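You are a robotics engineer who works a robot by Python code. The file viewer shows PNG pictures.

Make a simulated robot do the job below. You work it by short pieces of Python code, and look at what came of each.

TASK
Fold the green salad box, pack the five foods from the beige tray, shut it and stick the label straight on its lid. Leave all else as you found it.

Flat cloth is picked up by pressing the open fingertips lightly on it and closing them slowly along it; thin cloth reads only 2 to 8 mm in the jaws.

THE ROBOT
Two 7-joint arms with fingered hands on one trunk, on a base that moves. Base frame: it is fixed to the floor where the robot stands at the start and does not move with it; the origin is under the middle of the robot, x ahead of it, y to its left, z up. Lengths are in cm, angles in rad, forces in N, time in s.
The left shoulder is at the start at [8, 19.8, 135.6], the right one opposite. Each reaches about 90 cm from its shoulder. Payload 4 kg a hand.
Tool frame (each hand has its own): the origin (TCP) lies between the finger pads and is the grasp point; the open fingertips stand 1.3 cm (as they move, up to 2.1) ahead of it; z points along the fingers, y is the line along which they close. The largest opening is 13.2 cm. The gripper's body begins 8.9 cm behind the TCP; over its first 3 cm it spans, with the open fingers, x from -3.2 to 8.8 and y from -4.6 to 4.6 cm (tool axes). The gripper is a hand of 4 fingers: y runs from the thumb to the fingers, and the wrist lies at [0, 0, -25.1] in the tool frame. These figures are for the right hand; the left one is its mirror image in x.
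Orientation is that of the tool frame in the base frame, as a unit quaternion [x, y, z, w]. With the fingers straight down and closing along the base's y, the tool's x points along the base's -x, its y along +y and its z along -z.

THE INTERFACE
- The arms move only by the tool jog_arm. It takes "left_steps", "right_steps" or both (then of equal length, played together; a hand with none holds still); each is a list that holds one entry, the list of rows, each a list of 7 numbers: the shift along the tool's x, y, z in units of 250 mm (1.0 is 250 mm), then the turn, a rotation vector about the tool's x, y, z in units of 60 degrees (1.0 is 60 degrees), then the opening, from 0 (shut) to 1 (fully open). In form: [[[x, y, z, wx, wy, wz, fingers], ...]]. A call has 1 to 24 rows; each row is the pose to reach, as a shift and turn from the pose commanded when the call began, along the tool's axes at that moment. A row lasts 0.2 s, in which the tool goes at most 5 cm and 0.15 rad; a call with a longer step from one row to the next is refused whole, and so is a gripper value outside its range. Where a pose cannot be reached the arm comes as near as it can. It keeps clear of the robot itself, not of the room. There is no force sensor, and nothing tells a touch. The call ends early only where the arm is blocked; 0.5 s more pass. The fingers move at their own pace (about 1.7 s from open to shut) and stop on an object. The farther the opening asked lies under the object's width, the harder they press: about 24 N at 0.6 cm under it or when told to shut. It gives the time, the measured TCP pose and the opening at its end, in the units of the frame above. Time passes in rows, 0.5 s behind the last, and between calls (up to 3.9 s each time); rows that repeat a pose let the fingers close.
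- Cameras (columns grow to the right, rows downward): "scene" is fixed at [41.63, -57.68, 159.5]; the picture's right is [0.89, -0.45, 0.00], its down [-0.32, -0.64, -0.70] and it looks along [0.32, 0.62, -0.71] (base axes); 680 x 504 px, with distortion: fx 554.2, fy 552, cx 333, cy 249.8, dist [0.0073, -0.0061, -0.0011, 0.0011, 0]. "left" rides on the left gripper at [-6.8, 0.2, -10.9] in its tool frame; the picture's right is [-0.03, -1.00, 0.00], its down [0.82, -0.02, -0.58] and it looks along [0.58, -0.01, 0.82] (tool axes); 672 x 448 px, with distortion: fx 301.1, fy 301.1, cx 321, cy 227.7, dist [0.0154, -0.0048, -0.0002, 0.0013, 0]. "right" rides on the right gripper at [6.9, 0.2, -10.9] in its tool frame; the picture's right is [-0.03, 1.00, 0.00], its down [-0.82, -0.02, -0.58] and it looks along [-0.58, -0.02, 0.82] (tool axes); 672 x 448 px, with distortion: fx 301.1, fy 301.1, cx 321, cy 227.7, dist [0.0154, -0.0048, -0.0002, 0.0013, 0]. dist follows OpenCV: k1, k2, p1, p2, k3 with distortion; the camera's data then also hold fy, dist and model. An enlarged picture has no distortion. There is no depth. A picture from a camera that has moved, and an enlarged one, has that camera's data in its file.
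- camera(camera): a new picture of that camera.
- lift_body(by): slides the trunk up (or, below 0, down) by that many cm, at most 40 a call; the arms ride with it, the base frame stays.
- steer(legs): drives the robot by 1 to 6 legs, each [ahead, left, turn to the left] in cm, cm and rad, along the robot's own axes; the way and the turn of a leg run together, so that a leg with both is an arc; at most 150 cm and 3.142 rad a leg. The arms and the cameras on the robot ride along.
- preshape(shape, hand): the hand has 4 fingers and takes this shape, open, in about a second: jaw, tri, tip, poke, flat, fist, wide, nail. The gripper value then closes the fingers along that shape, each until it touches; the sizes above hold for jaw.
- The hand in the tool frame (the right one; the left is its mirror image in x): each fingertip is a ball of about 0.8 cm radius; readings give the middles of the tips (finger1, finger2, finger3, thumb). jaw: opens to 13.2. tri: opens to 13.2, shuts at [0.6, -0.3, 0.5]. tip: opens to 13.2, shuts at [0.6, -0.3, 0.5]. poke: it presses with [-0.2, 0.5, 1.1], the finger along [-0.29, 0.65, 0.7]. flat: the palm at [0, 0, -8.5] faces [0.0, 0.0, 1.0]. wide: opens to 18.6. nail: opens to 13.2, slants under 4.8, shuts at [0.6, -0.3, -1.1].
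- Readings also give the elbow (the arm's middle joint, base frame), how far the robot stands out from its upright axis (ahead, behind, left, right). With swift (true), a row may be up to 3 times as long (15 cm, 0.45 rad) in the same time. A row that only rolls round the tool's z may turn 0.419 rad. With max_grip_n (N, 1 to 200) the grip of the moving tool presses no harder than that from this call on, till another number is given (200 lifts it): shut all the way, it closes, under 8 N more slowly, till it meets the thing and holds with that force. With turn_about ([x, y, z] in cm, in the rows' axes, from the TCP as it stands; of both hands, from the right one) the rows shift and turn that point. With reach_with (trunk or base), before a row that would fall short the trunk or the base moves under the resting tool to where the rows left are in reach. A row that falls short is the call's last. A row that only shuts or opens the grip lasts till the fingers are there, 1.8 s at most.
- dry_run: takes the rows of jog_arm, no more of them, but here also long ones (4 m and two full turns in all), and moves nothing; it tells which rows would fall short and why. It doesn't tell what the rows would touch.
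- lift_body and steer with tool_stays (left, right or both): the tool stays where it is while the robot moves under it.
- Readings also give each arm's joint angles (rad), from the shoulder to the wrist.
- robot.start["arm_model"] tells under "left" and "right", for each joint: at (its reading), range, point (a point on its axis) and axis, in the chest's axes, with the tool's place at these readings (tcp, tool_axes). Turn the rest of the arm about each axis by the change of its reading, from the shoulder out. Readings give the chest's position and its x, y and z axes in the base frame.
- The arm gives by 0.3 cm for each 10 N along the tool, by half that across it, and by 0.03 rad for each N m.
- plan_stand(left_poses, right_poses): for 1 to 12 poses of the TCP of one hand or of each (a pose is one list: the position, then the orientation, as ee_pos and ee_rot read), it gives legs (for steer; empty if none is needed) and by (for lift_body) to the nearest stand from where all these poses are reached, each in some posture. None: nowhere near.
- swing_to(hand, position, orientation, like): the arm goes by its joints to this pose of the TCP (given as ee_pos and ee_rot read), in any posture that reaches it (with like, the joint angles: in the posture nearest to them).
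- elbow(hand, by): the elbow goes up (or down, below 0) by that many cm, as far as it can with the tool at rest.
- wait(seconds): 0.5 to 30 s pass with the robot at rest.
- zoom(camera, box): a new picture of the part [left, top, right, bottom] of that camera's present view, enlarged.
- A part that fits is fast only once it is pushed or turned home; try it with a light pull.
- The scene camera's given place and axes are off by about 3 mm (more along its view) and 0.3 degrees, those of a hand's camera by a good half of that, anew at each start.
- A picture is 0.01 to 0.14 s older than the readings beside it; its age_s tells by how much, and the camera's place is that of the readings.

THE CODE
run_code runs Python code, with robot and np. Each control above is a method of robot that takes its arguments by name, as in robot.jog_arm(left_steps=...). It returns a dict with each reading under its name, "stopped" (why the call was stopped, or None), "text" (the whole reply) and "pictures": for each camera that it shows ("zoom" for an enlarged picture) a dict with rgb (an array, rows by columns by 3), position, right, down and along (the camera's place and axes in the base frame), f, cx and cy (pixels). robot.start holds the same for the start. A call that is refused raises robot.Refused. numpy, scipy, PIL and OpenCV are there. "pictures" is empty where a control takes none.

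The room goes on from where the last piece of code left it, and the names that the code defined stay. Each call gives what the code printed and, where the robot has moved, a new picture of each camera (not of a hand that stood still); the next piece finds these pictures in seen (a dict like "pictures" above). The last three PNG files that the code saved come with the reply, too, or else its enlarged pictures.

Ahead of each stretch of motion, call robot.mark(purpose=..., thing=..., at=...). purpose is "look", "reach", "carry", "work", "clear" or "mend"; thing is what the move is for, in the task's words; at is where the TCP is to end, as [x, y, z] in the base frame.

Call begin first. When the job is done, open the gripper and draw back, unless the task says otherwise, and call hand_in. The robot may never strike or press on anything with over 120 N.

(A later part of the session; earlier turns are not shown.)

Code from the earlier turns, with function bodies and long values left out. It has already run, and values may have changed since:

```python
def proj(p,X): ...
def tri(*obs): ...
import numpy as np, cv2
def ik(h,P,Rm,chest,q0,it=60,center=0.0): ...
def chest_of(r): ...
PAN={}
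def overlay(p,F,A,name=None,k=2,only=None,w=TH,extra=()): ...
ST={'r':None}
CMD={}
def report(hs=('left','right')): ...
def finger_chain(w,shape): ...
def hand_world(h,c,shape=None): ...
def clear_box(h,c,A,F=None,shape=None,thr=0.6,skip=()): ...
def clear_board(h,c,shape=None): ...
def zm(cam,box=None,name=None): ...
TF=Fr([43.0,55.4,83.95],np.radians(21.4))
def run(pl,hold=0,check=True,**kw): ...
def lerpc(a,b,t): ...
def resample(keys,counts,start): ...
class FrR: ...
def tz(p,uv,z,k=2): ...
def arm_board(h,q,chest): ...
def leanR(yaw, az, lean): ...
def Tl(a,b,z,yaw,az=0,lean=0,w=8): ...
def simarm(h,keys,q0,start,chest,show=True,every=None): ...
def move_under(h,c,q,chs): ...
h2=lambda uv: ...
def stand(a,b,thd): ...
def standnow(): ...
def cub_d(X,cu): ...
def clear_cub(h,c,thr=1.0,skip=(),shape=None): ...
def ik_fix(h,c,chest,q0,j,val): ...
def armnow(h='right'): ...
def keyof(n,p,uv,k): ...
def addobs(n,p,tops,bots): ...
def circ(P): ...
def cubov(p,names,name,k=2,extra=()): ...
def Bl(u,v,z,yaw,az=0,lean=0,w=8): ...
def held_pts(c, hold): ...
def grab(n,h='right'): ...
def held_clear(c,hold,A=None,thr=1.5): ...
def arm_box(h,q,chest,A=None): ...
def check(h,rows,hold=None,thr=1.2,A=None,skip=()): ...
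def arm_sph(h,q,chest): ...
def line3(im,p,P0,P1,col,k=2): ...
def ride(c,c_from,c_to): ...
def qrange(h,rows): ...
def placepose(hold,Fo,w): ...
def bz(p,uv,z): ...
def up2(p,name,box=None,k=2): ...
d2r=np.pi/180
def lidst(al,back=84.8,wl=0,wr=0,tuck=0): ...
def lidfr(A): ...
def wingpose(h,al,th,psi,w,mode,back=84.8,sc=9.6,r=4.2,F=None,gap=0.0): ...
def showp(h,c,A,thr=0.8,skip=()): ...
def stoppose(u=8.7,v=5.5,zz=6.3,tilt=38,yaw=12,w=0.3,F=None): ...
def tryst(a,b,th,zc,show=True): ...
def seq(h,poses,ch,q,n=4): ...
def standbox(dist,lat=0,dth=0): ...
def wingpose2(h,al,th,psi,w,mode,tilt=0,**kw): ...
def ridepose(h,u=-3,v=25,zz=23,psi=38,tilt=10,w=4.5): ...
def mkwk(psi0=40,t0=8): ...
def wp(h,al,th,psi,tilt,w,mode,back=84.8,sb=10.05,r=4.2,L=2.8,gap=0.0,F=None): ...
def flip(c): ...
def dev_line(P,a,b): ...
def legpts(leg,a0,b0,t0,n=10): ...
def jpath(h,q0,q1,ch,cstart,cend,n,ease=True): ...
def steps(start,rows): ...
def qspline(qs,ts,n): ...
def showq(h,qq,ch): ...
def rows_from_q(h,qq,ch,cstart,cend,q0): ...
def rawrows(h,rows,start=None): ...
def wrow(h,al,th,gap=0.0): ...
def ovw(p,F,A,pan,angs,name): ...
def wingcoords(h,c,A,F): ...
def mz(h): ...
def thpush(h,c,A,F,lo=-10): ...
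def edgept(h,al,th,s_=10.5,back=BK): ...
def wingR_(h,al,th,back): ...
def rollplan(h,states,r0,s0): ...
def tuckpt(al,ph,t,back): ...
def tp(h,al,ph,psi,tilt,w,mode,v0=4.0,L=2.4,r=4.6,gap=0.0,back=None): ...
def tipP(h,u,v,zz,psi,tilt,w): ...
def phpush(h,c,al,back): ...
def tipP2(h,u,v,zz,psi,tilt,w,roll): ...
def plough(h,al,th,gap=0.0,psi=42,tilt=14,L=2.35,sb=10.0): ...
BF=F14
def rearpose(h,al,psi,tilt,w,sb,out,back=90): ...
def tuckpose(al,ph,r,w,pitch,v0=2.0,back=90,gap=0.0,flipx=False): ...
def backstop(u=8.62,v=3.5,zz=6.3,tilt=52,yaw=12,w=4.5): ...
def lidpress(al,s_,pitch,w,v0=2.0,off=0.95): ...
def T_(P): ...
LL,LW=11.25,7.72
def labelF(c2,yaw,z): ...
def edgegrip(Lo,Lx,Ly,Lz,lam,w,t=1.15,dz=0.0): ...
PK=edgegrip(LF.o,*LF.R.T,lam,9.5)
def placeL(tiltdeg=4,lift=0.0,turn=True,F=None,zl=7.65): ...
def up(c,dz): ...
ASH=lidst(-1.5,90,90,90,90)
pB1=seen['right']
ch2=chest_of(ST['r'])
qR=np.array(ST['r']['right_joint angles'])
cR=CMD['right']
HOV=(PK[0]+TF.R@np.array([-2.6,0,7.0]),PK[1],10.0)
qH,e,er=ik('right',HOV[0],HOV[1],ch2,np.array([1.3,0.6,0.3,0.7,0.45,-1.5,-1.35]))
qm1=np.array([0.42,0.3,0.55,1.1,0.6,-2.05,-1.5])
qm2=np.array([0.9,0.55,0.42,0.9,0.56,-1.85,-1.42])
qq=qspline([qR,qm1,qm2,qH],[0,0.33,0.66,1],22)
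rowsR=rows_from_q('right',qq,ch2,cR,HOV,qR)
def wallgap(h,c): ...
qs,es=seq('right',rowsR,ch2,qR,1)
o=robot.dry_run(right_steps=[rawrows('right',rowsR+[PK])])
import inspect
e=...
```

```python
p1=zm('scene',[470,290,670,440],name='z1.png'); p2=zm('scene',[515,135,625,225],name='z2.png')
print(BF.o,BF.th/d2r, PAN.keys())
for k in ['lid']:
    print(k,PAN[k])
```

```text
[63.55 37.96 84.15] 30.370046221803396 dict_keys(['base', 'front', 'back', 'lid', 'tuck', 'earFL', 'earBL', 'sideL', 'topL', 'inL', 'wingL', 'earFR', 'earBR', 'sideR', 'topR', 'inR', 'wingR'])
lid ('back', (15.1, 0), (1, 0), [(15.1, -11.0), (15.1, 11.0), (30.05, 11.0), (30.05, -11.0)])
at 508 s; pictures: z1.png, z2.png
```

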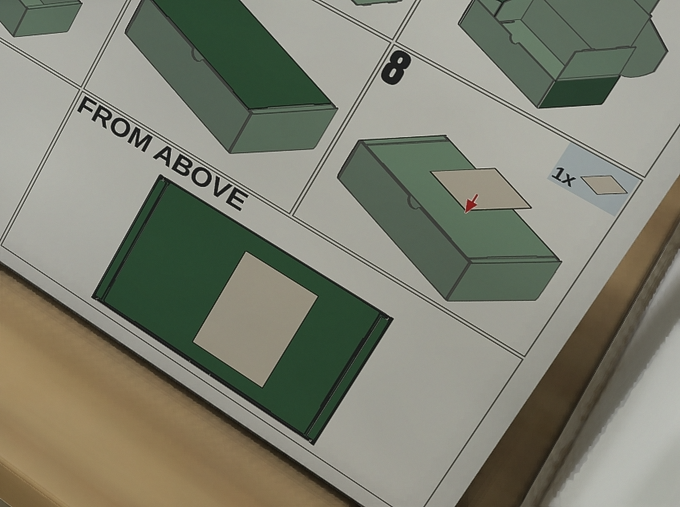

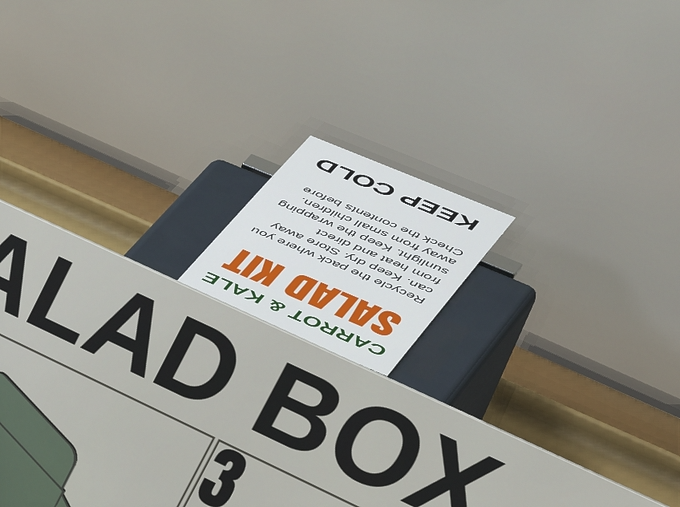

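```python
n=len(rowsR)
off=np.interp(np.arange(1,n+1),[0,8,13,16,19,21,22],[0,0.3,2.0,2.8,2.4,0.9,0])
rowsR2=[(c[0]-TF.R[:,0]*o,c[1],c[2]) for c,o in zip(rowsR,off)]
qR=np.array(ST['r']['right_joint angles']); ch2=chest_of(ST['r'])
qs,es=seq('right',rowsR2,ch2,qR,2)
for c,q,e in zip(rowsR2,qs,es):
    print(np.round(T_(c[0]),1), wallgap('right',c), arm_board('right',q,ch2), np.round(q,2), round(e,2), clear_cub('right',c,3.0,skip=('wall','kale','tub','carrot','walnuts')))
print('HOV',np.round(T_(HOV[0]),2),'PK',np.round(T_(PK[0]),2), np.round(TF.R.T@PK[1],2))
print(robot.dry_run(right_steps=[steps(CMD['right'],rowsR2)])['text'] if False else '')
```

```text
[ 17.8 -27.4  18.5] 38.7 (19.1, 'up2') [ 0.05 -0.02  0.69  1.41  0.6  -2.27 -1.54] 0.0 {}
[ 20.3 -27.   18.1] 36.2 (18.7, 'up2') [ 0.11  0.04  0.66  1.35  0.6  -2.23 -1.54] 0.0 {}
[ 22.9 -26.9  17.9] 33.6 (18.2, 'up2') [ 0.16  0.1   0.64  1.3   0.6  -2.19 -1.53] 0.0 {}
[ 25.6 -27.1  17.7] 30.9 (17.6, 'up2') [ 0.22  0.15  0.61  1.24  0.6  -2.16 -1.52] 0.0 {}
[ 28.4 -27.7  17.6] 28.2 (17.0, 'up2') [ 0.28  0.2   0.59  1.2   0.6  -2.13 -1.51] 0.0 {}
[ 31.3 -28.5  17.6] 25.3 (16.2, 'up2') [ 0.34  0.25  0.57  1.16  0.6  -2.09 -1.5 ] 0.0 {}
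[ 34.2 -29.7  17.7] 22.3 (15.3, 'up2') [ 0.4   0.29  0.54  1.12  0.6  -2.06 -1.5 ] 0.0 {}
[ 37.1 -31.3  17.9] 19.3 (14.3, 'up2') [ 0.46  0.33  0.53  1.08  0.6  -2.03 -1.49] 0.0 {}
[ 39.9 -33.1  18.2] 16.5 (13.3, 'up2') [ 0.52  0.37  0.51  1.06  0.59 -2.01 -1.47] 0.0 {}
[ 42.6 -35.3  18.7] 13.8 (12.2, 'up2') [ 0.58  0.39  0.5   1.04  0.59 -1.99 -1.45] 0.0 {}
[ 45.3 -38.   19.2] 11.2 (11.2, 'up2') [ 0.64  0.42  0.5   1.02  0.59 -1.97 -1.43] 0.0 {}
[ 47.7 -41.   19.6] 8.9 (10.1, 'up2') [ 0.71  0.44  0.49  1.01  0.58 -1.95 -1.42] 0.0 {}
[ 49.7 -44.4  19.8] 7.0 (9.0, 'up2') [ 0.78  0.45  0.49  1.    0.58 -1.94 -1.4 ] 0.0 {}
[ 51.3 -48.1  19.6] 5.6 (7.9, 'up2') [ 0.85  0.45  0.48  1.    0.59 -1.93 -1.38] 0.0 {}
[ 52.3 -52.   19. ] 4.9 (6.5, 'elb') [ 0.92  0.44  0.48  1.    0.59 -1.92 -1.36] 0.0 {}
[ 53.  -56.   18.3] 4.4 (5.2, 'elb') [ 0.99  0.42  0.48  1.    0.6  -1.91 -1.35] 0.0 {}
[ 53.9 -60.1  17.7] 3.9 (4.3, 'elb') [ 1.07  0.43  0.47  0.99  0.61 -1.89 -1.34] 0.0 {}
[ 54.5 -64.2  17.2] 3.7 (3.9, 'elb') [ 1.14  0.44  0.46  0.98  0.61 -1.87 -1.33] 0.0 {}
[ 54.8 -68.4  16.8] 3.8 (3.8, 'elb') [ 1.22  0.45  0.45  0.97  0.62 -1.85 -1.31] 0.0 {}
[ 55.6 -72.7  16.5] 3.5 (4.2, 'elb') [ 1.29  0.48  0.42  0.93  0.62 -1.81 -1.31] 0.0 {}
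[ 56.  -77.   16.3] 3.5 (4.6, 'elb') [ 1.37  0.53  0.39  0.89  0.62 -1.77 -1.31] 0.0 {}
[ 56.4 -81.3  16.2] 3.7 (5.2, 'elb') [ 1.44  0.58  0.36  0.84  0.62 -1.73 -1.3 ] 0.0 {}
HOV [ 56.42 -81.26  16.24] PK [ 59.02 -81.26   9.24] [[-0.94 -0.04  0.34]
 [-0.04  1.    0.01]
 [-0.34  0.   -0.94]]
at 508 s; pictures: none, as the robot has not moved
```

```python
offz=np.interp(np.arange(1,n+1),[0,6,12,16,19,22],[0,1.5,2.0,3.0,2.6,0])
rowsR3=[up(c,z) for c,z in zip(rowsR2,offz)]
qs,es=seq('right',rowsR3,ch2,qR,2)
print([arm_board('right',q,ch2)[0] for q in qs], es.max())
robot.mark(purpose='reach',thing='label',at=[float(x) for x in HOV[0]])
run({'right':rowsR3[:13]})
report()
qn=np.array(ST['r']['right_joint angles']); chn=chest_of(ST['r'])
print('pred',np.round(qs[12],2)); print(arm_board('right',qn,chn))
qs2,es2=seq('right',rowsR3[13:],chn,qn,2)
print([arm_board('right',q,chn)[0] for q in qs2], es2.max())
```

```text
[19.1, 18.7, 18.3, 17.8, 17.1, 16.4, 15.5, 14.5, 13.5, 12.5, 11.5, 10.4, 9.4, 8.4, 7.4, 6.4, 5.6, 5.2, 5.0, 5.0, 5.0, 5.2] 0.00040619918515530465
left box [-41.23  16.4   21.22] meas-cmd [ 0.09  0.12 -0.02] rot [-0.01  0.27 -0.01] w 4.82 q [ 0.39 -0.23  0.98  1.22  1.76 -2.55 -0.89]
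right box [ 29.02 -28.2   21.7 ] meas-cmd [-0.18 -0.05 -0.32] rot [ 0.24  0.44 -0.1 ] w 9.72 q [ 0.78  0.42  0.58  0.97  0.62 -2.   -1.36]
t 511.5 chest [42.78, -19.33, 142.29] stopped None
left box [-41.23  16.4   21.22] meas-cmd [ 0.09  0.12 -0.02] rot [-0.01  0.27 -0.01] w 4.82 q [ 0.39 -0.23  0.98  1.22  1.76 -2.55 -0.89]
right box [ 29.02 -28.2   21.7 ] meas-cmd [-0.18 -0.05 -0.32] rot [ 0.24  0.44 -0.1 ] w 9.72 q [ 0.78  0.42  0.58  0.97  0.62 -2.   -1.36]
t 511.5 chest [42.78, -19.33, 142.29] stopped None
pred [ 0.78  0.45  0.53  1.    0.62 -2.01 -1.36]
(9.5, 'up2')
[8.7, 7.7, 6.7, 5.9, 5.5, 5.3, 5.2, 5.2, 5.4] 0.000914167413044595
at 512 s; pictures: scene, right
```

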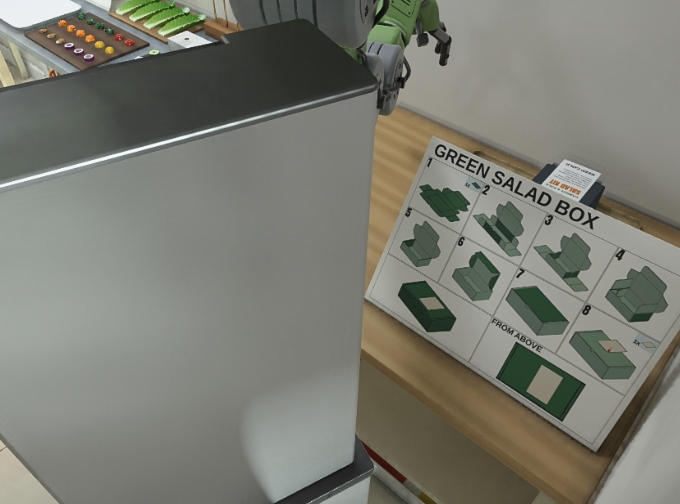

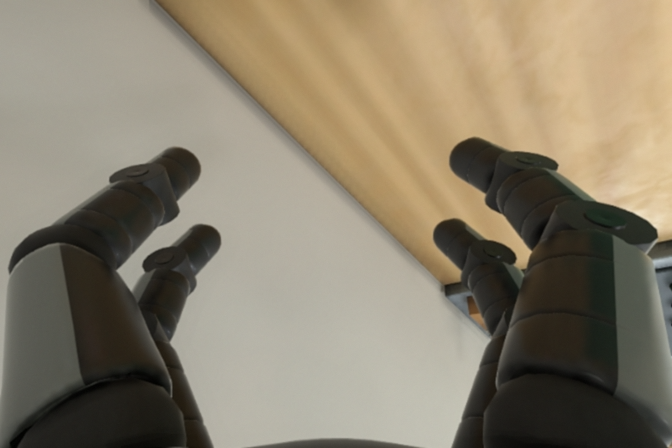

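```python
run({'right':rowsR3[13:]})
qn=np.array(ST['r']['right_joint angles']); chn=chest_of(ST['r']); print(arm_board('right',qn,chn))
print(np.round(T_(mz('right')[0]),2), np.round(T_(HOV[0]),2))
pH=zm('right'); up2(pH,'h2.png',[0,0,672,448],2)
```

```text
left box [-41.24  16.18  21.35] meas-cmd [ 0.09 -0.11  0.11] rot [0.1  0.28 0.02] w 4.82 q [ 0.39 -0.23  1.    1.22  1.77 -2.56 -0.88]
right box [ 27.52 -65.83  15.75] meas-cmd [-0.07 -0.23 -0.49] rot [-0.04  0.14  0.07] w 9.88 q [ 1.44  0.56  0.42  0.79  0.62 -1.72 -1.31]
t 514.4 chest [43.02, -19.35, 141.81] stopped None
(5.1, 'elb')
[ 56.4  -81.5   15.75] [ 56.42 -81.26  16.24]
at 514 s; pictures: scene, right, h2.png
```

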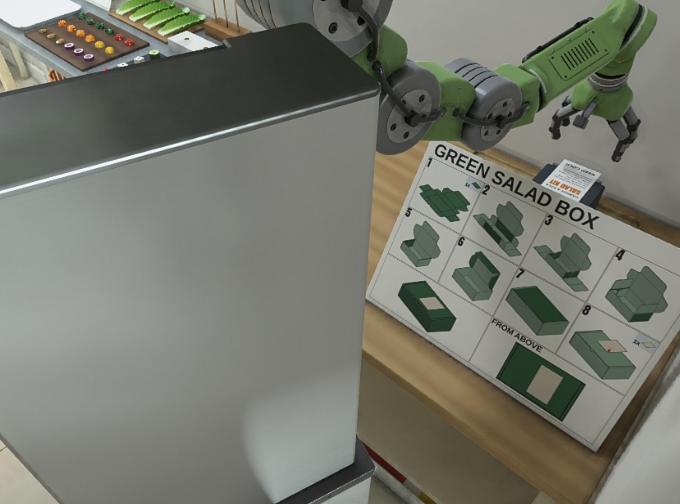

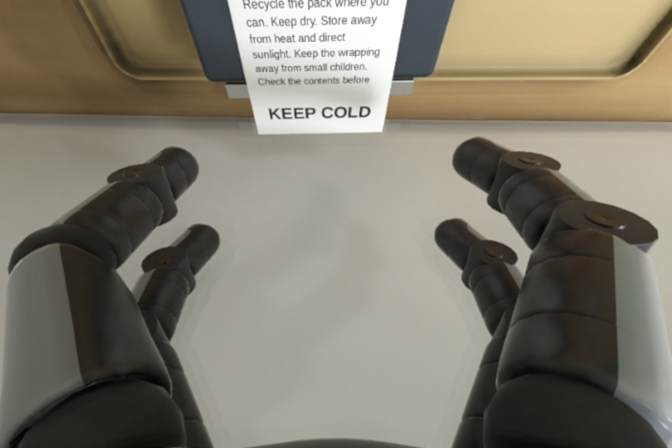

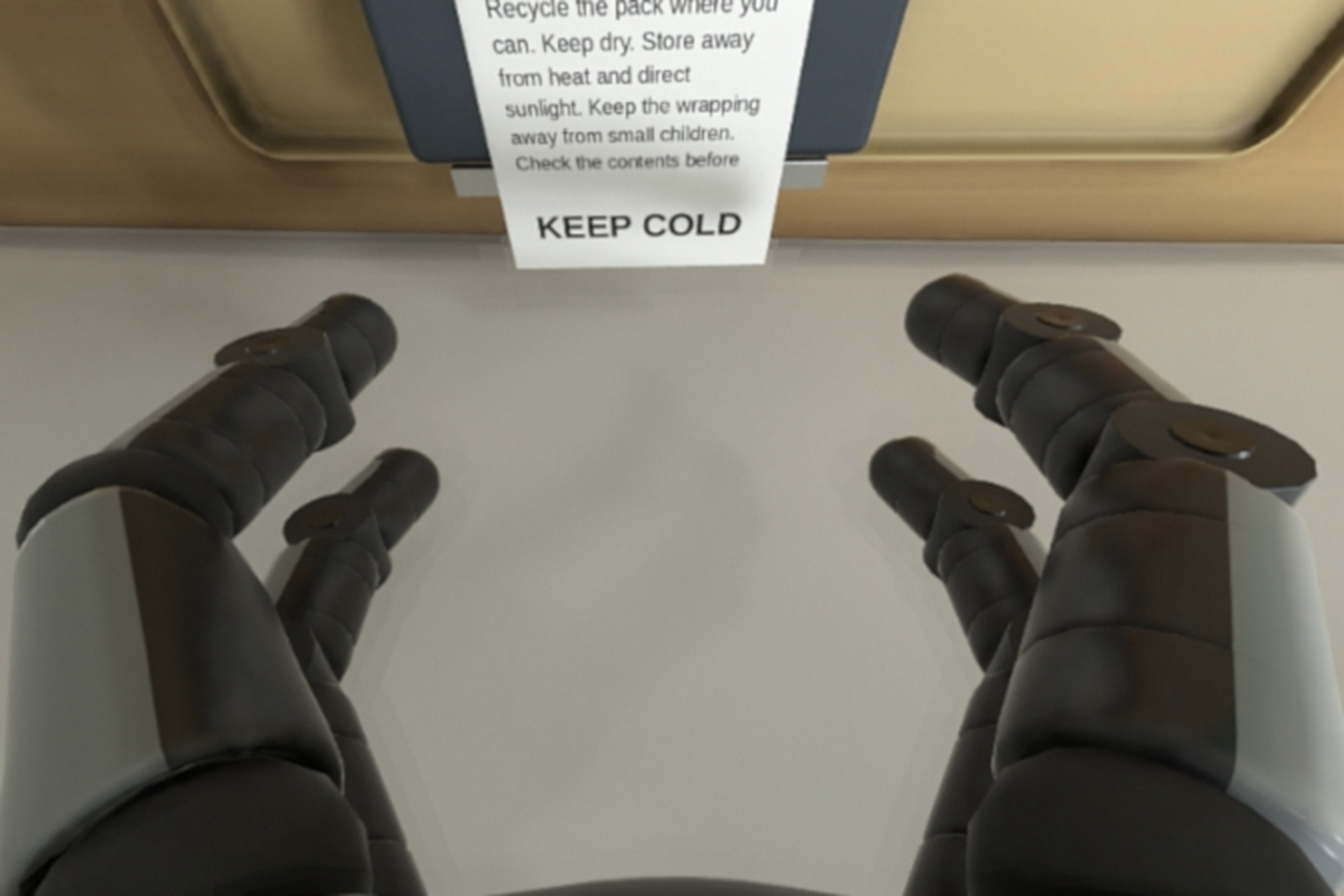

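```python
pZ=zm('right',[200,30,440,190],name='z1.png'); pS=zm('scene',[530,140,620,215],name='z2.png')
print(pZ['rgb'].shape,pS['rgb'].shape)
print(ST['r']['right_fingertips'])
print(ST['r']['text'][:1500])
```

```text
(448, 672, 3) (507, 680, 3)
[[1.85, 5.71, 0.65], [-1.81, 5.76, 0.38], [-1.73, -5.75, 0.68], [1.86, -5.61, 0.42]]
clock: 514.4
left_ee_pos: [22.31, 29.37, 105.3]
left_ee_rot: [0.738, 0.587, 0.31, 0.122]
left_gripper_width: 4.82
left_shape: jaw
left_fingertips: [[-1.85, 3.3, 0.54], [1.86, 3.31, 0.48], [1.83, -3.34, 0.46], [-1.89, -3.18, 0.59]]
left_joint angles: [0.394, -0.229, 0.997, 1.215, 1.773, -2.557, -0.88]
left_elbow: [18.7, -2.23, 115.85]
right_ee_pos: [125.25, 0.1, 99.7]
right_ee_rot: [-0.203, 0.964, 0.035, 0.169]
right_gripper_width: 9.88
right_shape: jaw
right_fingertips: [[1.85, 5.71, 0.65], [-1.81, 5.76, 0.38], [-1.73, -5.75, 0.68], [1.86, -5.61, 0.42]]
right_joint angles: [1.442, 0.555, 0.424, 0.787, 0.616, -1.719, -1.311]
right_elbow: [86.89, -7.64, 121.19]
right joints allow a turn about the tool's z of: [4.363, -1.745]
trunk travel left (down, up): [-83.2, 0.8]
robot x, y, heading: [42.69, -19.53, 1.583]
stands out: [53.4, 27.5, 40.9, 88.0]
chest position: [43.02, -19.35, 141.81]
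chest axes: [[-0.0163, 0.9999, -0.0009], [-0.9999, -0.0163, 0.0016], [0.0016, 0.001, 1.0]]
at 514 s; pictures: z1.png, z2.png
```

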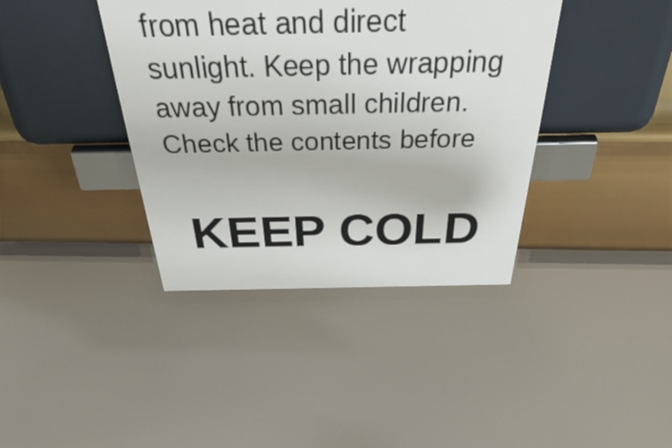

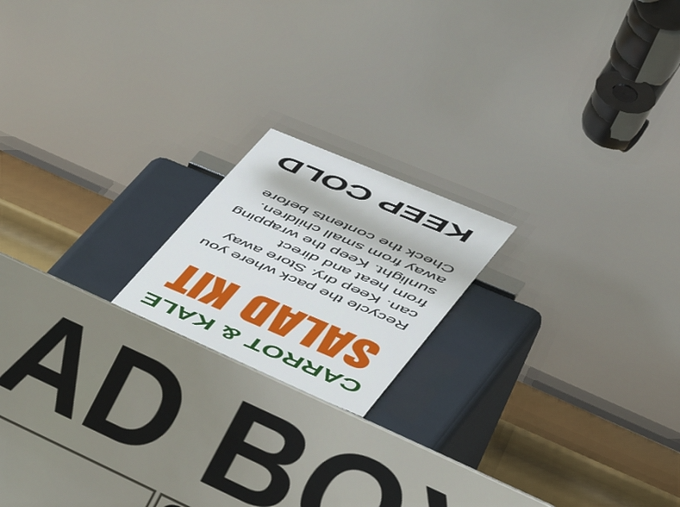

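```python
for nm,a,b in [('freeR',(163,291),(517,226)),('freeL',(511,284),(271,128)),('barR',(80,190),(525,283)),('barL',(592,180),(199,151)),('barR0',(72,147),(514,296)),('barL0',(598,136),(188,163))]:
    P,res=tri((pZ,*a),(pS,*b)); print(nm,np.round(T_(P),2),np.round(res,2))
for z in [7.8,8.0,8.15,8.3,8.5]:
    A=tz(pZ,(163,291),z,1);B=tz(pZ,(511,284),z,1);C=tz(pZ,(97,0),z,1);D=tz(pZ,(562,0),z,1)
    print(z,np.round(A,2),np.round(B,2),round(np.linalg.norm(A-B),2),np.round(C,2),np.round(D,2),round(np.linalg.norm(C-D),2), 'yaw',np.round([np.degrees(np.arctan2(*(A-C)[[1,0]])),np.degrees(np.arctan2(*(B-D)[[1,0]])),np.degrees(np.arctan2(-(B-A)[0],(B-A)[1]))],1))
# fingertips as seen vs readings
m=mz('right')
for t in ST['r']['right_fingertips']:
    P=m[0]+m[1]@np.array(t); print(np.round(T_(P),2), np.round(np.array(proj(pH,P))*2,0), np.round(proj(pS,P),0))
print('wall',np.round(tz(pH,(100,229),0.15),2),np.round(tz(pH,(1300,243),0.15),2))
```

```text
freeR [ 58.77 -85.31   7.83] [0.06 0.06]
freeL [ 58.3  -77.63   8.02] [0.19 0.19]
barR [ 56.28 -86.6    7.86] [0.05 0.05]
barL [ 55.73 -76.53   8.09] [0.21 0.21]
barR0 [ 55.41 -86.59   7.88] [0.1 0.1]
barL0 [ 54.79 -76.64   8.2 ] [0.17 0.17]
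7.8 [ 58.74 -85.27   7.8 ] [ 58.46 -77.39   7.8 ] 7.89 [ 52.78 -85.47   7.8 ] [ 52.67 -77.58   7.8 ] 7.89 yaw [1.9 1.9 2.1]
8.0 [ 58.59 -85.23   8.  ] [ 58.31 -77.44   8.  ] 7.79 [ 52.7  -85.43   8.  ] [ 52.59 -77.63   8.  ] 7.79 yaw [1.9 1.9 2.1]
8.15 [ 58.47 -85.19   8.15] [ 58.19 -77.48   8.15] 7.72 [ 52.64 -85.39   8.15] [ 52.53 -77.67   8.15] 7.72 yaw [1.9 1.9 2.1]
8.3 [ 58.35 -85.16   8.3 ] [ 58.08 -77.52   8.3 ] 7.64 [ 52.58 -85.35   8.3 ] [ 52.47 -77.71   8.3 ] 7.65 yaw [1.9 1.9 2.1]
8.5 [ 58.2  -85.11   8.5 ] [ 57.93 -77.57   8.5 ] 7.55 [ 52.5 -85.3   8.5] [ 52.39 -77.76   8.5 ] 7.55 yaw [1.9 1.9 2.1]
[ 54.65 -75.86  14.5 ] [[916. 318.]] [[217. -26.]]
[ 57.99 -75.67  16.  ] [[885. 472.]] [[ 278. -121.]]
[ 58.5  -87.17  15.71] [[398. 471.]] [[673.  32.]]
[ 55.03 -87.17  14.73] [[354. 336.]] [[610. 117.]]
wall [  62.85 -104.97    0.15] [ 62.98 -51.43   0.15]
at 514 s; pictures: none, as the robot has not moved
```

```python
LZ=8.0; lyaw=2.0
fe=np.array([58.52,-81.42]); lc=fe-LL/2*np.array([np.cos(lyaw*d2r),np.sin(lyaw*d2r)])
LF=labelF(lc,lyaw,LZ)
PK=edgegrip(LF.o,LF.R[:,0],LF.R[:,1],LF.R[:,2],20,9.3,t=1.0,dz=-0.1)
m=mz('right'); CMD['right']=(m[0],m[1],CMD['right'][2])
rows=resample([lerpc(CMD['right'],PK,0.75),PK],[3,2],CMD['right'])
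qn=np.array(ST['r']['right_joint angles']); chn=chest_of(ST['r'])
qs,es=seq('right',rows,chn,qn,2)
for c,q,e in zip(rows,qs,es):
    print(np.round(T_(c[0]),2), wallgap('right',c), arm_board('right',q,chn), np.round(q,2), round(e,2), clear_cub('right',c,1.5,skip=('wall','kale','tub','carrot','walnuts')))
for t in [(1.85,5.45,0.6),(-1.8,5.45,0.4),(-1.8,-5.45,0.6),(1.85,-5.45,0.42)]:
    print(np.round(T_(PK[0]+PK[1]@np.array(t)),2))
```

```text
[ 57.06 -81.47  14.06] 3.1 (4.8, 'elb') [ 1.44  0.59  0.37  0.75  0.58 -1.64 -1.35] 0.0 {}
[ 57.72 -81.45  12.37] 2.4 (4.9, 'elb') [ 1.44  0.65  0.3   0.7   0.55 -1.55 -1.39] 0.0 {}
[ 58.38 -81.43  10.68] 1.8 (5.2, 'elb') [ 1.43  0.71  0.22  0.63  0.51 -1.46 -1.42] 0.0 {'disp': (1.11, 'tip+')}
[ 58.71 -81.41   9.83] 1.4 (5.5, 'elb') [ 1.43  0.76  0.18  0.59  0.49 -1.41 -1.45] 0.0 {'disp': (0.77, 'tip-')}
[ 59.04 -81.4    8.99] 1.1 (5.9, 'elb') [ 1.43  0.8   0.13  0.55  0.47 -1.35 -1.47] 0.0 {'disp': (0.76, 'dist-')}
[ 57.32 -76.01   7.79]
[ 60.68 -75.89   9.23]
[ 61.13 -86.78   9.04]
[ 57.64 -86.9    7.96]
at 514 s; pictures: none, as the robot has not moved
```

```python
robot.mark(purpose='reach',thing='label',at=[float(x) for x in PK[0]])
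run({'right':rows})
m=mz('right')
for t in ST['r']['right_fingertips']:
    print(np.round(T_(m[0]+m[1]@np.array(t)),2))
qn=np.array(ST['r']['right_joint angles']); chn=chest_of(ST['r']); print(arm_board('right',qn,chn))
pG=zm('right'); up2(pG,'h2.png',[0,0,672,448],2); pS2=zm('scene',[530,130,640,212],name='z2.png')
```

```text
Traceback (most recent call last):
  File "code415", line 2, in <module>
    run({'right':rows})
    ~~~^^^^^^^^^^^^^^^^
AttributeError: 'numpy.ndarray' object has no attribute 'inv'
at 516 s; pictures: scene, right
```

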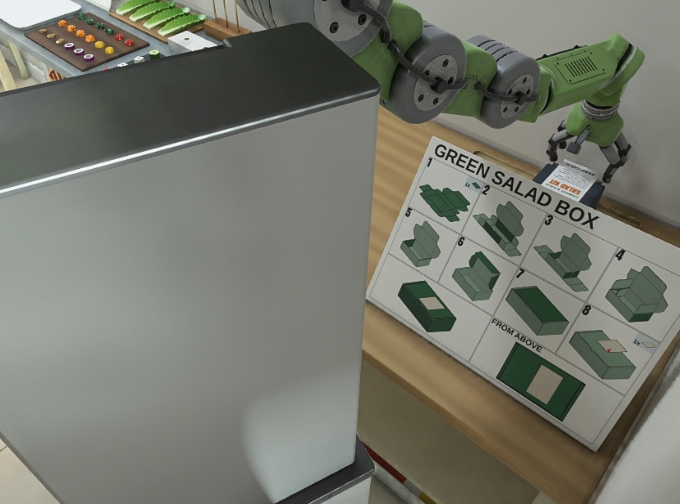

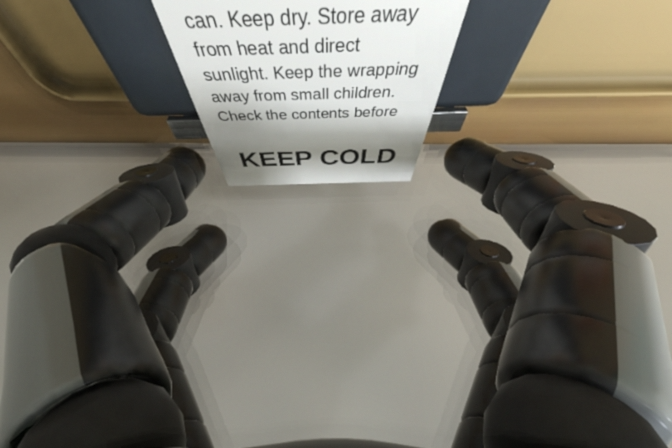

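```python
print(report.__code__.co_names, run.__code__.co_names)
import types
for nm_,f_ in list(globals().items()):
    if isinstance(f_,types.FunctionType) and f_.__globals__ is globals():
        import dis
        gl={i.argval for i in dis.get_instructions(f_) if i.opname=='LOAD_GLOBAL'}
        hit=gl&{'A','B','C','D','P','a','b','n','m','off','res','fe','z','t','c','q','e'}
        if hit: print(nm_,hit)
```

```text
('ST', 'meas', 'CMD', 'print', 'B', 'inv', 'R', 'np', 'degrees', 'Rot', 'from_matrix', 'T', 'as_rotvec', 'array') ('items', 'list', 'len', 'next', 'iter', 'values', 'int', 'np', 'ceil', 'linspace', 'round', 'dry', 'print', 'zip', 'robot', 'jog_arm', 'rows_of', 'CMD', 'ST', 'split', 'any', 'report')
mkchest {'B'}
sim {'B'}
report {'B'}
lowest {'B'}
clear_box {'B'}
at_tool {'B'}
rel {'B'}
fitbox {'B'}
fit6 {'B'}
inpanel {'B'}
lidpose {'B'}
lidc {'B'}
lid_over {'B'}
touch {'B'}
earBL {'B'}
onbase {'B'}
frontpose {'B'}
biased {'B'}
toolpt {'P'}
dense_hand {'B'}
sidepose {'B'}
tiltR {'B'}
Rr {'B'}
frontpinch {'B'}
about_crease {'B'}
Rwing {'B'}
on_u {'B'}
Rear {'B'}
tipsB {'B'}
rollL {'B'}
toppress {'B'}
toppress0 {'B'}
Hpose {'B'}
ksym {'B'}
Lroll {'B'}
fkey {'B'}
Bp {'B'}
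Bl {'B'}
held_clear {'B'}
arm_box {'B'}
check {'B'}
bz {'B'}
at 516 s; pictures: none, as the robot has not moved
```

```python
B=BF
report()
m=mz('right')
for t_ in ST['r']['right_fingertips']:
    print(np.round(T_(m[0]+m[1]@np.array(t_)),2))
qn=np.array(ST['r']['right_joint angles']); chn=chest_of(ST['r']); print(arm_board('right',qn,chn))
pG=zm('right'); pZ2=zm('right',[150,60,510,300],name='z1.png'); pS2=zm('scene',[530,130,640,212],name='z2.png')
for uv in [(228,186),(412,181)]:
    print([np.round(tz(pG,uv,z_,1),2) for z_ in (7.8,8.0,8.2)])
```

```text
left box [-39.92  13.49  21.12] meas-cmd [ 0.09 -0.06  0.08] rot [0.08 0.28 0.02] w 4.82 q [ 0.4  -0.23  0.99  1.21  1.77 -2.56 -0.88]
right box [ 36.79 -63.92   9.05] meas-cmd [0.08 0.25 0.26] rot [ 0.14  0.09 -0.07] w 8.84 q [ 1.43  0.81  0.13  0.54  0.48 -1.35 -1.46]
t 516.0 chest [43.03, -19.3, 141.81] stopped None
[ 57.36 -75.75   8.21]
[ 60.71 -75.69   9.33]
[ 61.04 -86.41   9.42]
[ 57.69 -86.63   8.16]
(6.2, 'elb')
[array([ 58.99, -85.4 ,   7.8 ]), array([ 58.77, -85.32,   8.  ]), array([ 58.56, -85.23,   8.2 ])]
[array([ 58.67, -77.2 ,   7.8 ]), array([ 58.47, -77.29,   8.  ]), array([ 58.26, -77.38,   8.2 ])]
at 516 s; pictures: z1.png, z2.png
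```

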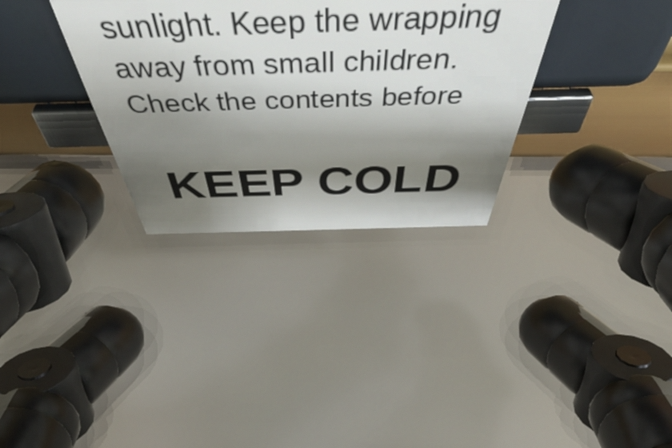

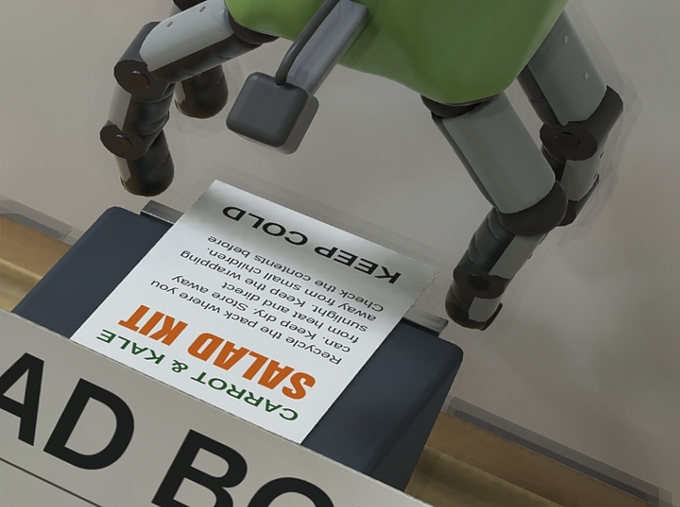

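```python
pa=zm('right',[140,115,275,205]); pb=zm('right',[385,115,520,205])
from PIL import Image
def gam(p,g=0.55): return (255*(np.asarray(p['rgb'])/255.)**g).astype(np.uint8)
Image.fromarray(np.hstack([gam(pa),gam(pb)])).save('z1.png')
pc=zm('scene',[540,145,620,195]); Image.fromarray(gam(pc,0.7)).resize((pc['rgb'].shape[1]*2,pc['rgb'].shape[0]*2),Image.BICUBIC).save('z2.png')
print(pa['rgb'].shape,pa['f'],pb['f'],pc['rgb'].shape,pc['f'])
for t_ in ST['r']['right_fingertips']:
    X_=m[0]+m[1]@np.array(t_); print(np.round(proj(pa,X_)),np.round(proj(pb,X_))+[672,0],np.round(np.array(proj(pc,X_))*2))
```

```text
(448, 672, 3) 1501.9 1501.9 (507, 680, 3) 4737.2
[[1583.  251.]] [[1039.  251.]] [[227. 273.]]
[[1486.  598.]] [[942. 597.]] [[375.  72.]]
[[355. 627.]] [[-189.  626.]] [[1258.  409.]]
[[240. 277.]] [[-304.  276.]] [[1121.  636.]]
at 516 s; pictures: z1.png, z2.png
```

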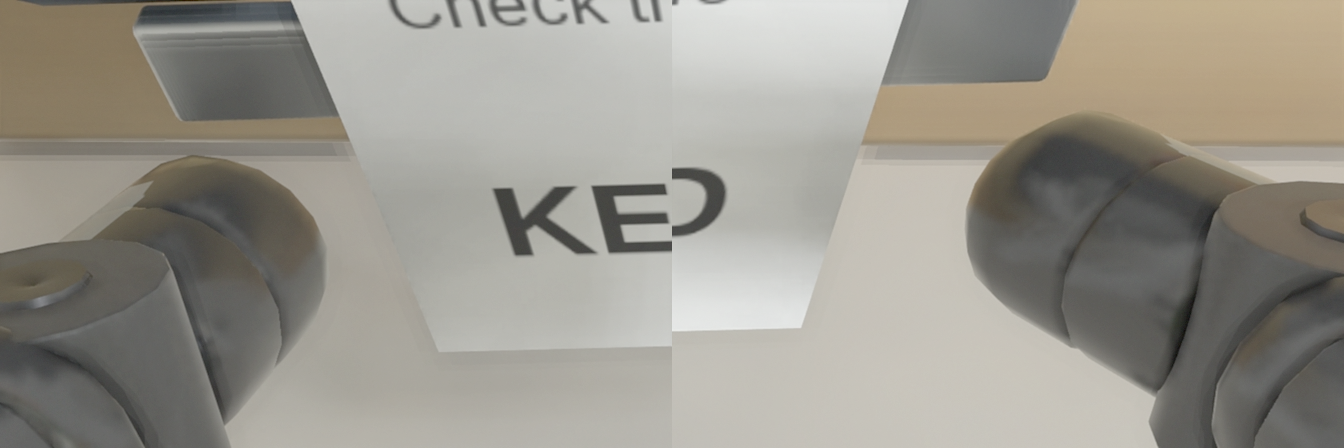

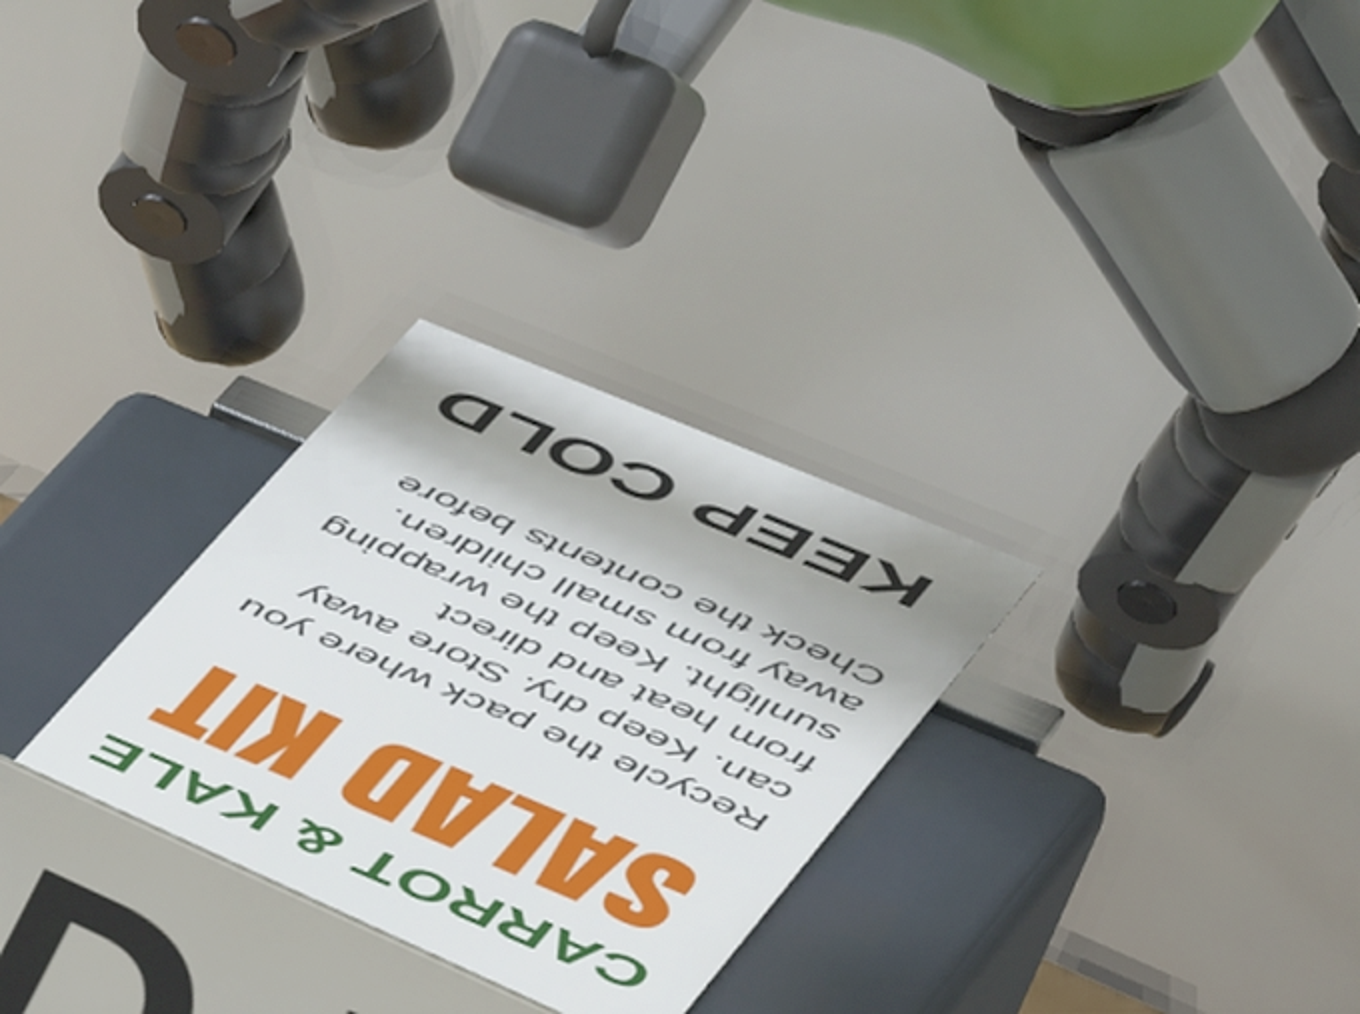

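```python
LW=7.55; LL=11.0
m=mz('right'); CMD['right']=(m[0],m[1],CMD['right'][2])
g0=(m[0]-m[1][:,1]*0.24+np.array([0,0,-0.18]),m[1],8.6)
g1=(g0[0],g0[1],7.0)
robot.mark(purpose='reach',thing='label',at=[float(x) for x in g0[0]])
run({'right':[g0,g1,g1]},max_grip_n=7)
m=mz('right'); print(ST['r']['right_fingertips'])
for t_ in ST['r']['right_fingertips']:
    print(np.round(T_(m[0]+m[1]@np.array(t_)),2))
pG=zm('right'); pZ2=zm('right',[150,60,510,300],name='z1.png'); pS2=zm('scene',[530,130,640,212],name='z2.png')
```

```text
left box [-39.92  13.5   21.12] meas-cmd [ 0.09 -0.04  0.08] rot [-0.02  0.27 -0.01] w 4.82 q [ 0.4  -0.23  0.99  1.21  1.77 -2.56 -0.88]
right box [ 36.59 -64.16   8.82] meas-cmd [-0.18  0.   -0.05] rot [0. 0. 0.] w 5.23 q [ 1.44  0.82  0.12  0.53  0.47 -1.34 -1.48]
t 517.8 chest [43.02, -19.32, 141.81] stopped None
[[1.79, 3.15, 0.39], [-1.76, 2.96, 0.32], [-1.79, -3.0, 0.58], [1.8, -3.76, 0.56]]
[ 57.25 -78.31   8.05]
[ 60.57 -78.39   9.32]
[ 60.89 -84.34   9.08]
[ 57.53 -85.21   7.87]
at 518 s; pictures: scene, right, z1.png, z2.png
```

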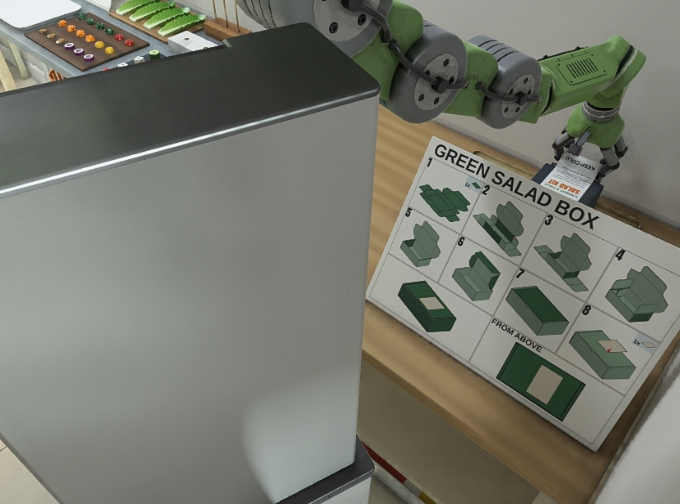

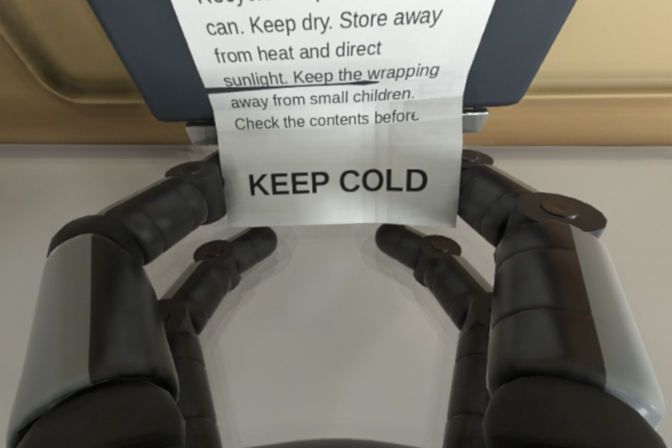

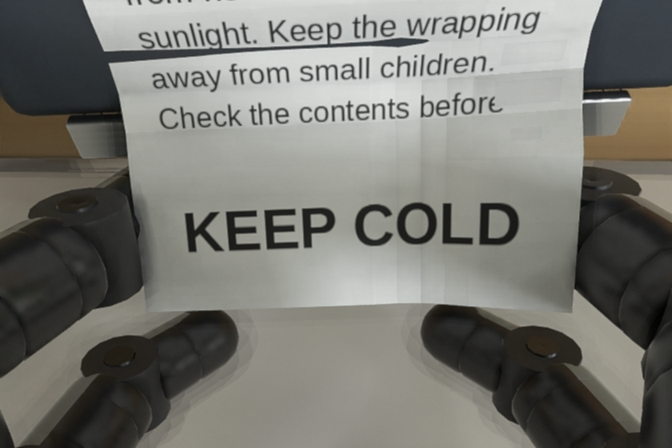

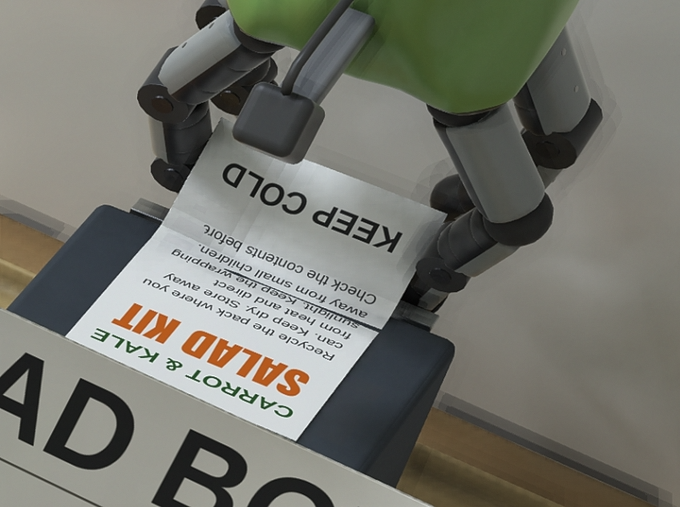

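```python
pa=zm('right',[190,40,490,240],name='z1.png')
pc=zm('scene',[540,142,620,202]); Image.fromarray(gam(pc,0.9)).resize((pc['rgb'].shape[1]*2,pc['rgb'].shape[0]*2),Image.BICUBIC).save('z2.png')
for nm_,a_,b_ in [('freeR',(147,311),(447,213)),('freeL',(573,312),(221,118))]:
    X_,res=tri((pZ2,*a_),(pS2,*b_)); print(nm_,np.round(T_(X_),2),np.round(res,2))
print(ST['r']['text'][:300])
```

```text
freeR [ 58.19 -84.98  10.26] [0.02 0.02]
freeL [ 54.9  -78.23  12.53] [0.07 0.07]
clock: 517.8
left_ee_pos: [22.28, 29.42, 105.27]
left_ee_rot: [0.738, 0.587, 0.31, 0.123]
left_gripper_width: 4.82
left_shape: jaw
left_fingertips: [[-1.85, 3.3, 0.54], [1.86, 3.31, 0.48], [1.83, -3.34, 0.46], [-1.89, -3.18, 0.59]]
left_joint angles: [0.396, -0.227, 0.995, 1.213, 1.773, -2.557, -0.8
at 518 s; pictures: z1.png, z2.png
```

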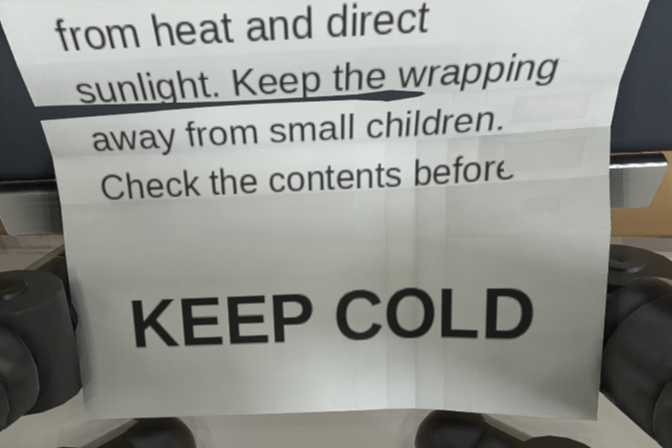

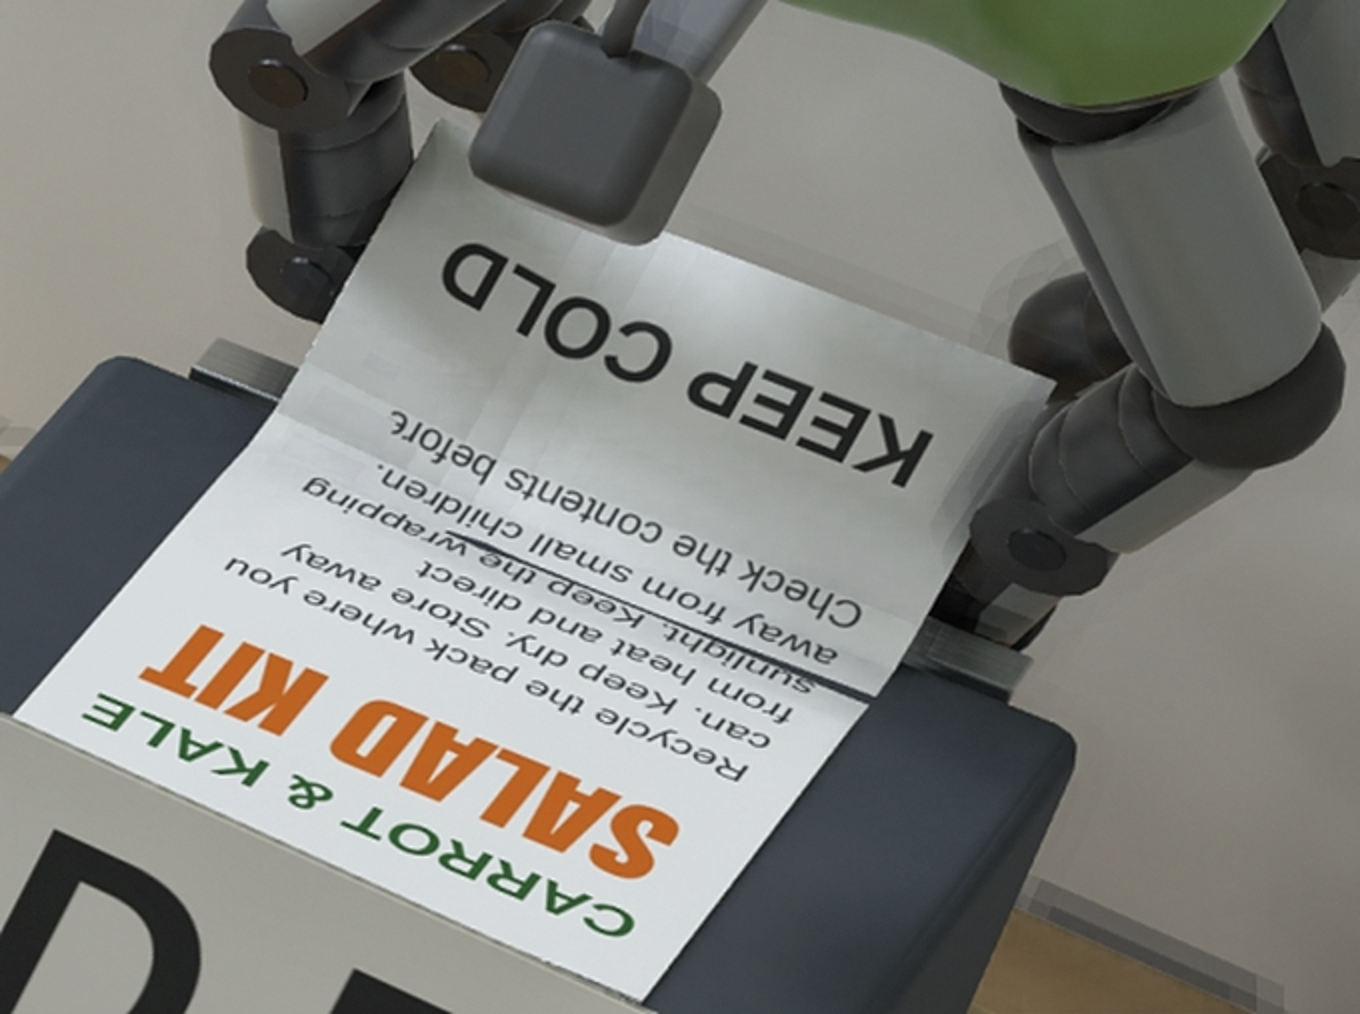

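```python
robot.mark(purpose='mend',thing='label',at=[float(x) for x in g0[0]])
g2=(g0[0],g0[1],9.8)
run({'right':[g2]},max_grip_n=30)
print(ST['r']['right_fingertips'])
pG=zm('right'); pZ3=zm('right',[150,60,510,300],name='z1.png'); pS3=zm('scene',[530,130,640,212],name='z2.png')
for w_ in [0,2,4,6,9,13]:
    print(w_, [np.round(x,1).tolist() for x in finger_chain(w_,'jaw')])
```

```text
left box [-39.93  13.49  21.12] meas-cmd [ 0.09 -0.05  0.08] rot [0.08 0.28 0.02] w 4.82 q [ 0.4  -0.23  0.99  1.21  1.77 -2.56 -0.88]
right box [ 36.6  -64.12   8.82] meas-cmd [-0.17  0.04 -0.05] rot [-0.09  0.03 -0.13] w 9.47 q [ 1.44  0.82  0.12  0.53  0.47 -1.34 -1.48]
t 519.1 chest [43.01, -19.3, 141.81] stopped None
[[1.81, 5.65, 0.52], [-1.81, 5.64, 0.54], [-1.83, -5.73, 0.58], [1.81, -5.55, 0.49]]
0 [[2.5, -9.6], [4.2, -4.3], [2.4, -1.1], [0.8, 0.5]]
2 [[2.5, -9.6], [4.9, -4.5], [3.2, -1.3], [1.8, 0.5]]
4 [[2.5, -9.6], [5.4, -4.8], [3.9, -1.5], [2.8, 0.5]]
6 [[2.5, -9.6], [5.8, -5.1], [4.6, -1.7], [3.8, 0.5]]
9 [[2.5, -9.6], [6.1, -5.3], [5.6, -1.8], [5.3, 0.5]]
13 [[2.5, -9.6], [6.0, -5.3], [7.0, -1.8], [7.3, 0.5]]
at 519 s; pictures: scene, right, z1.png, z2.png
```

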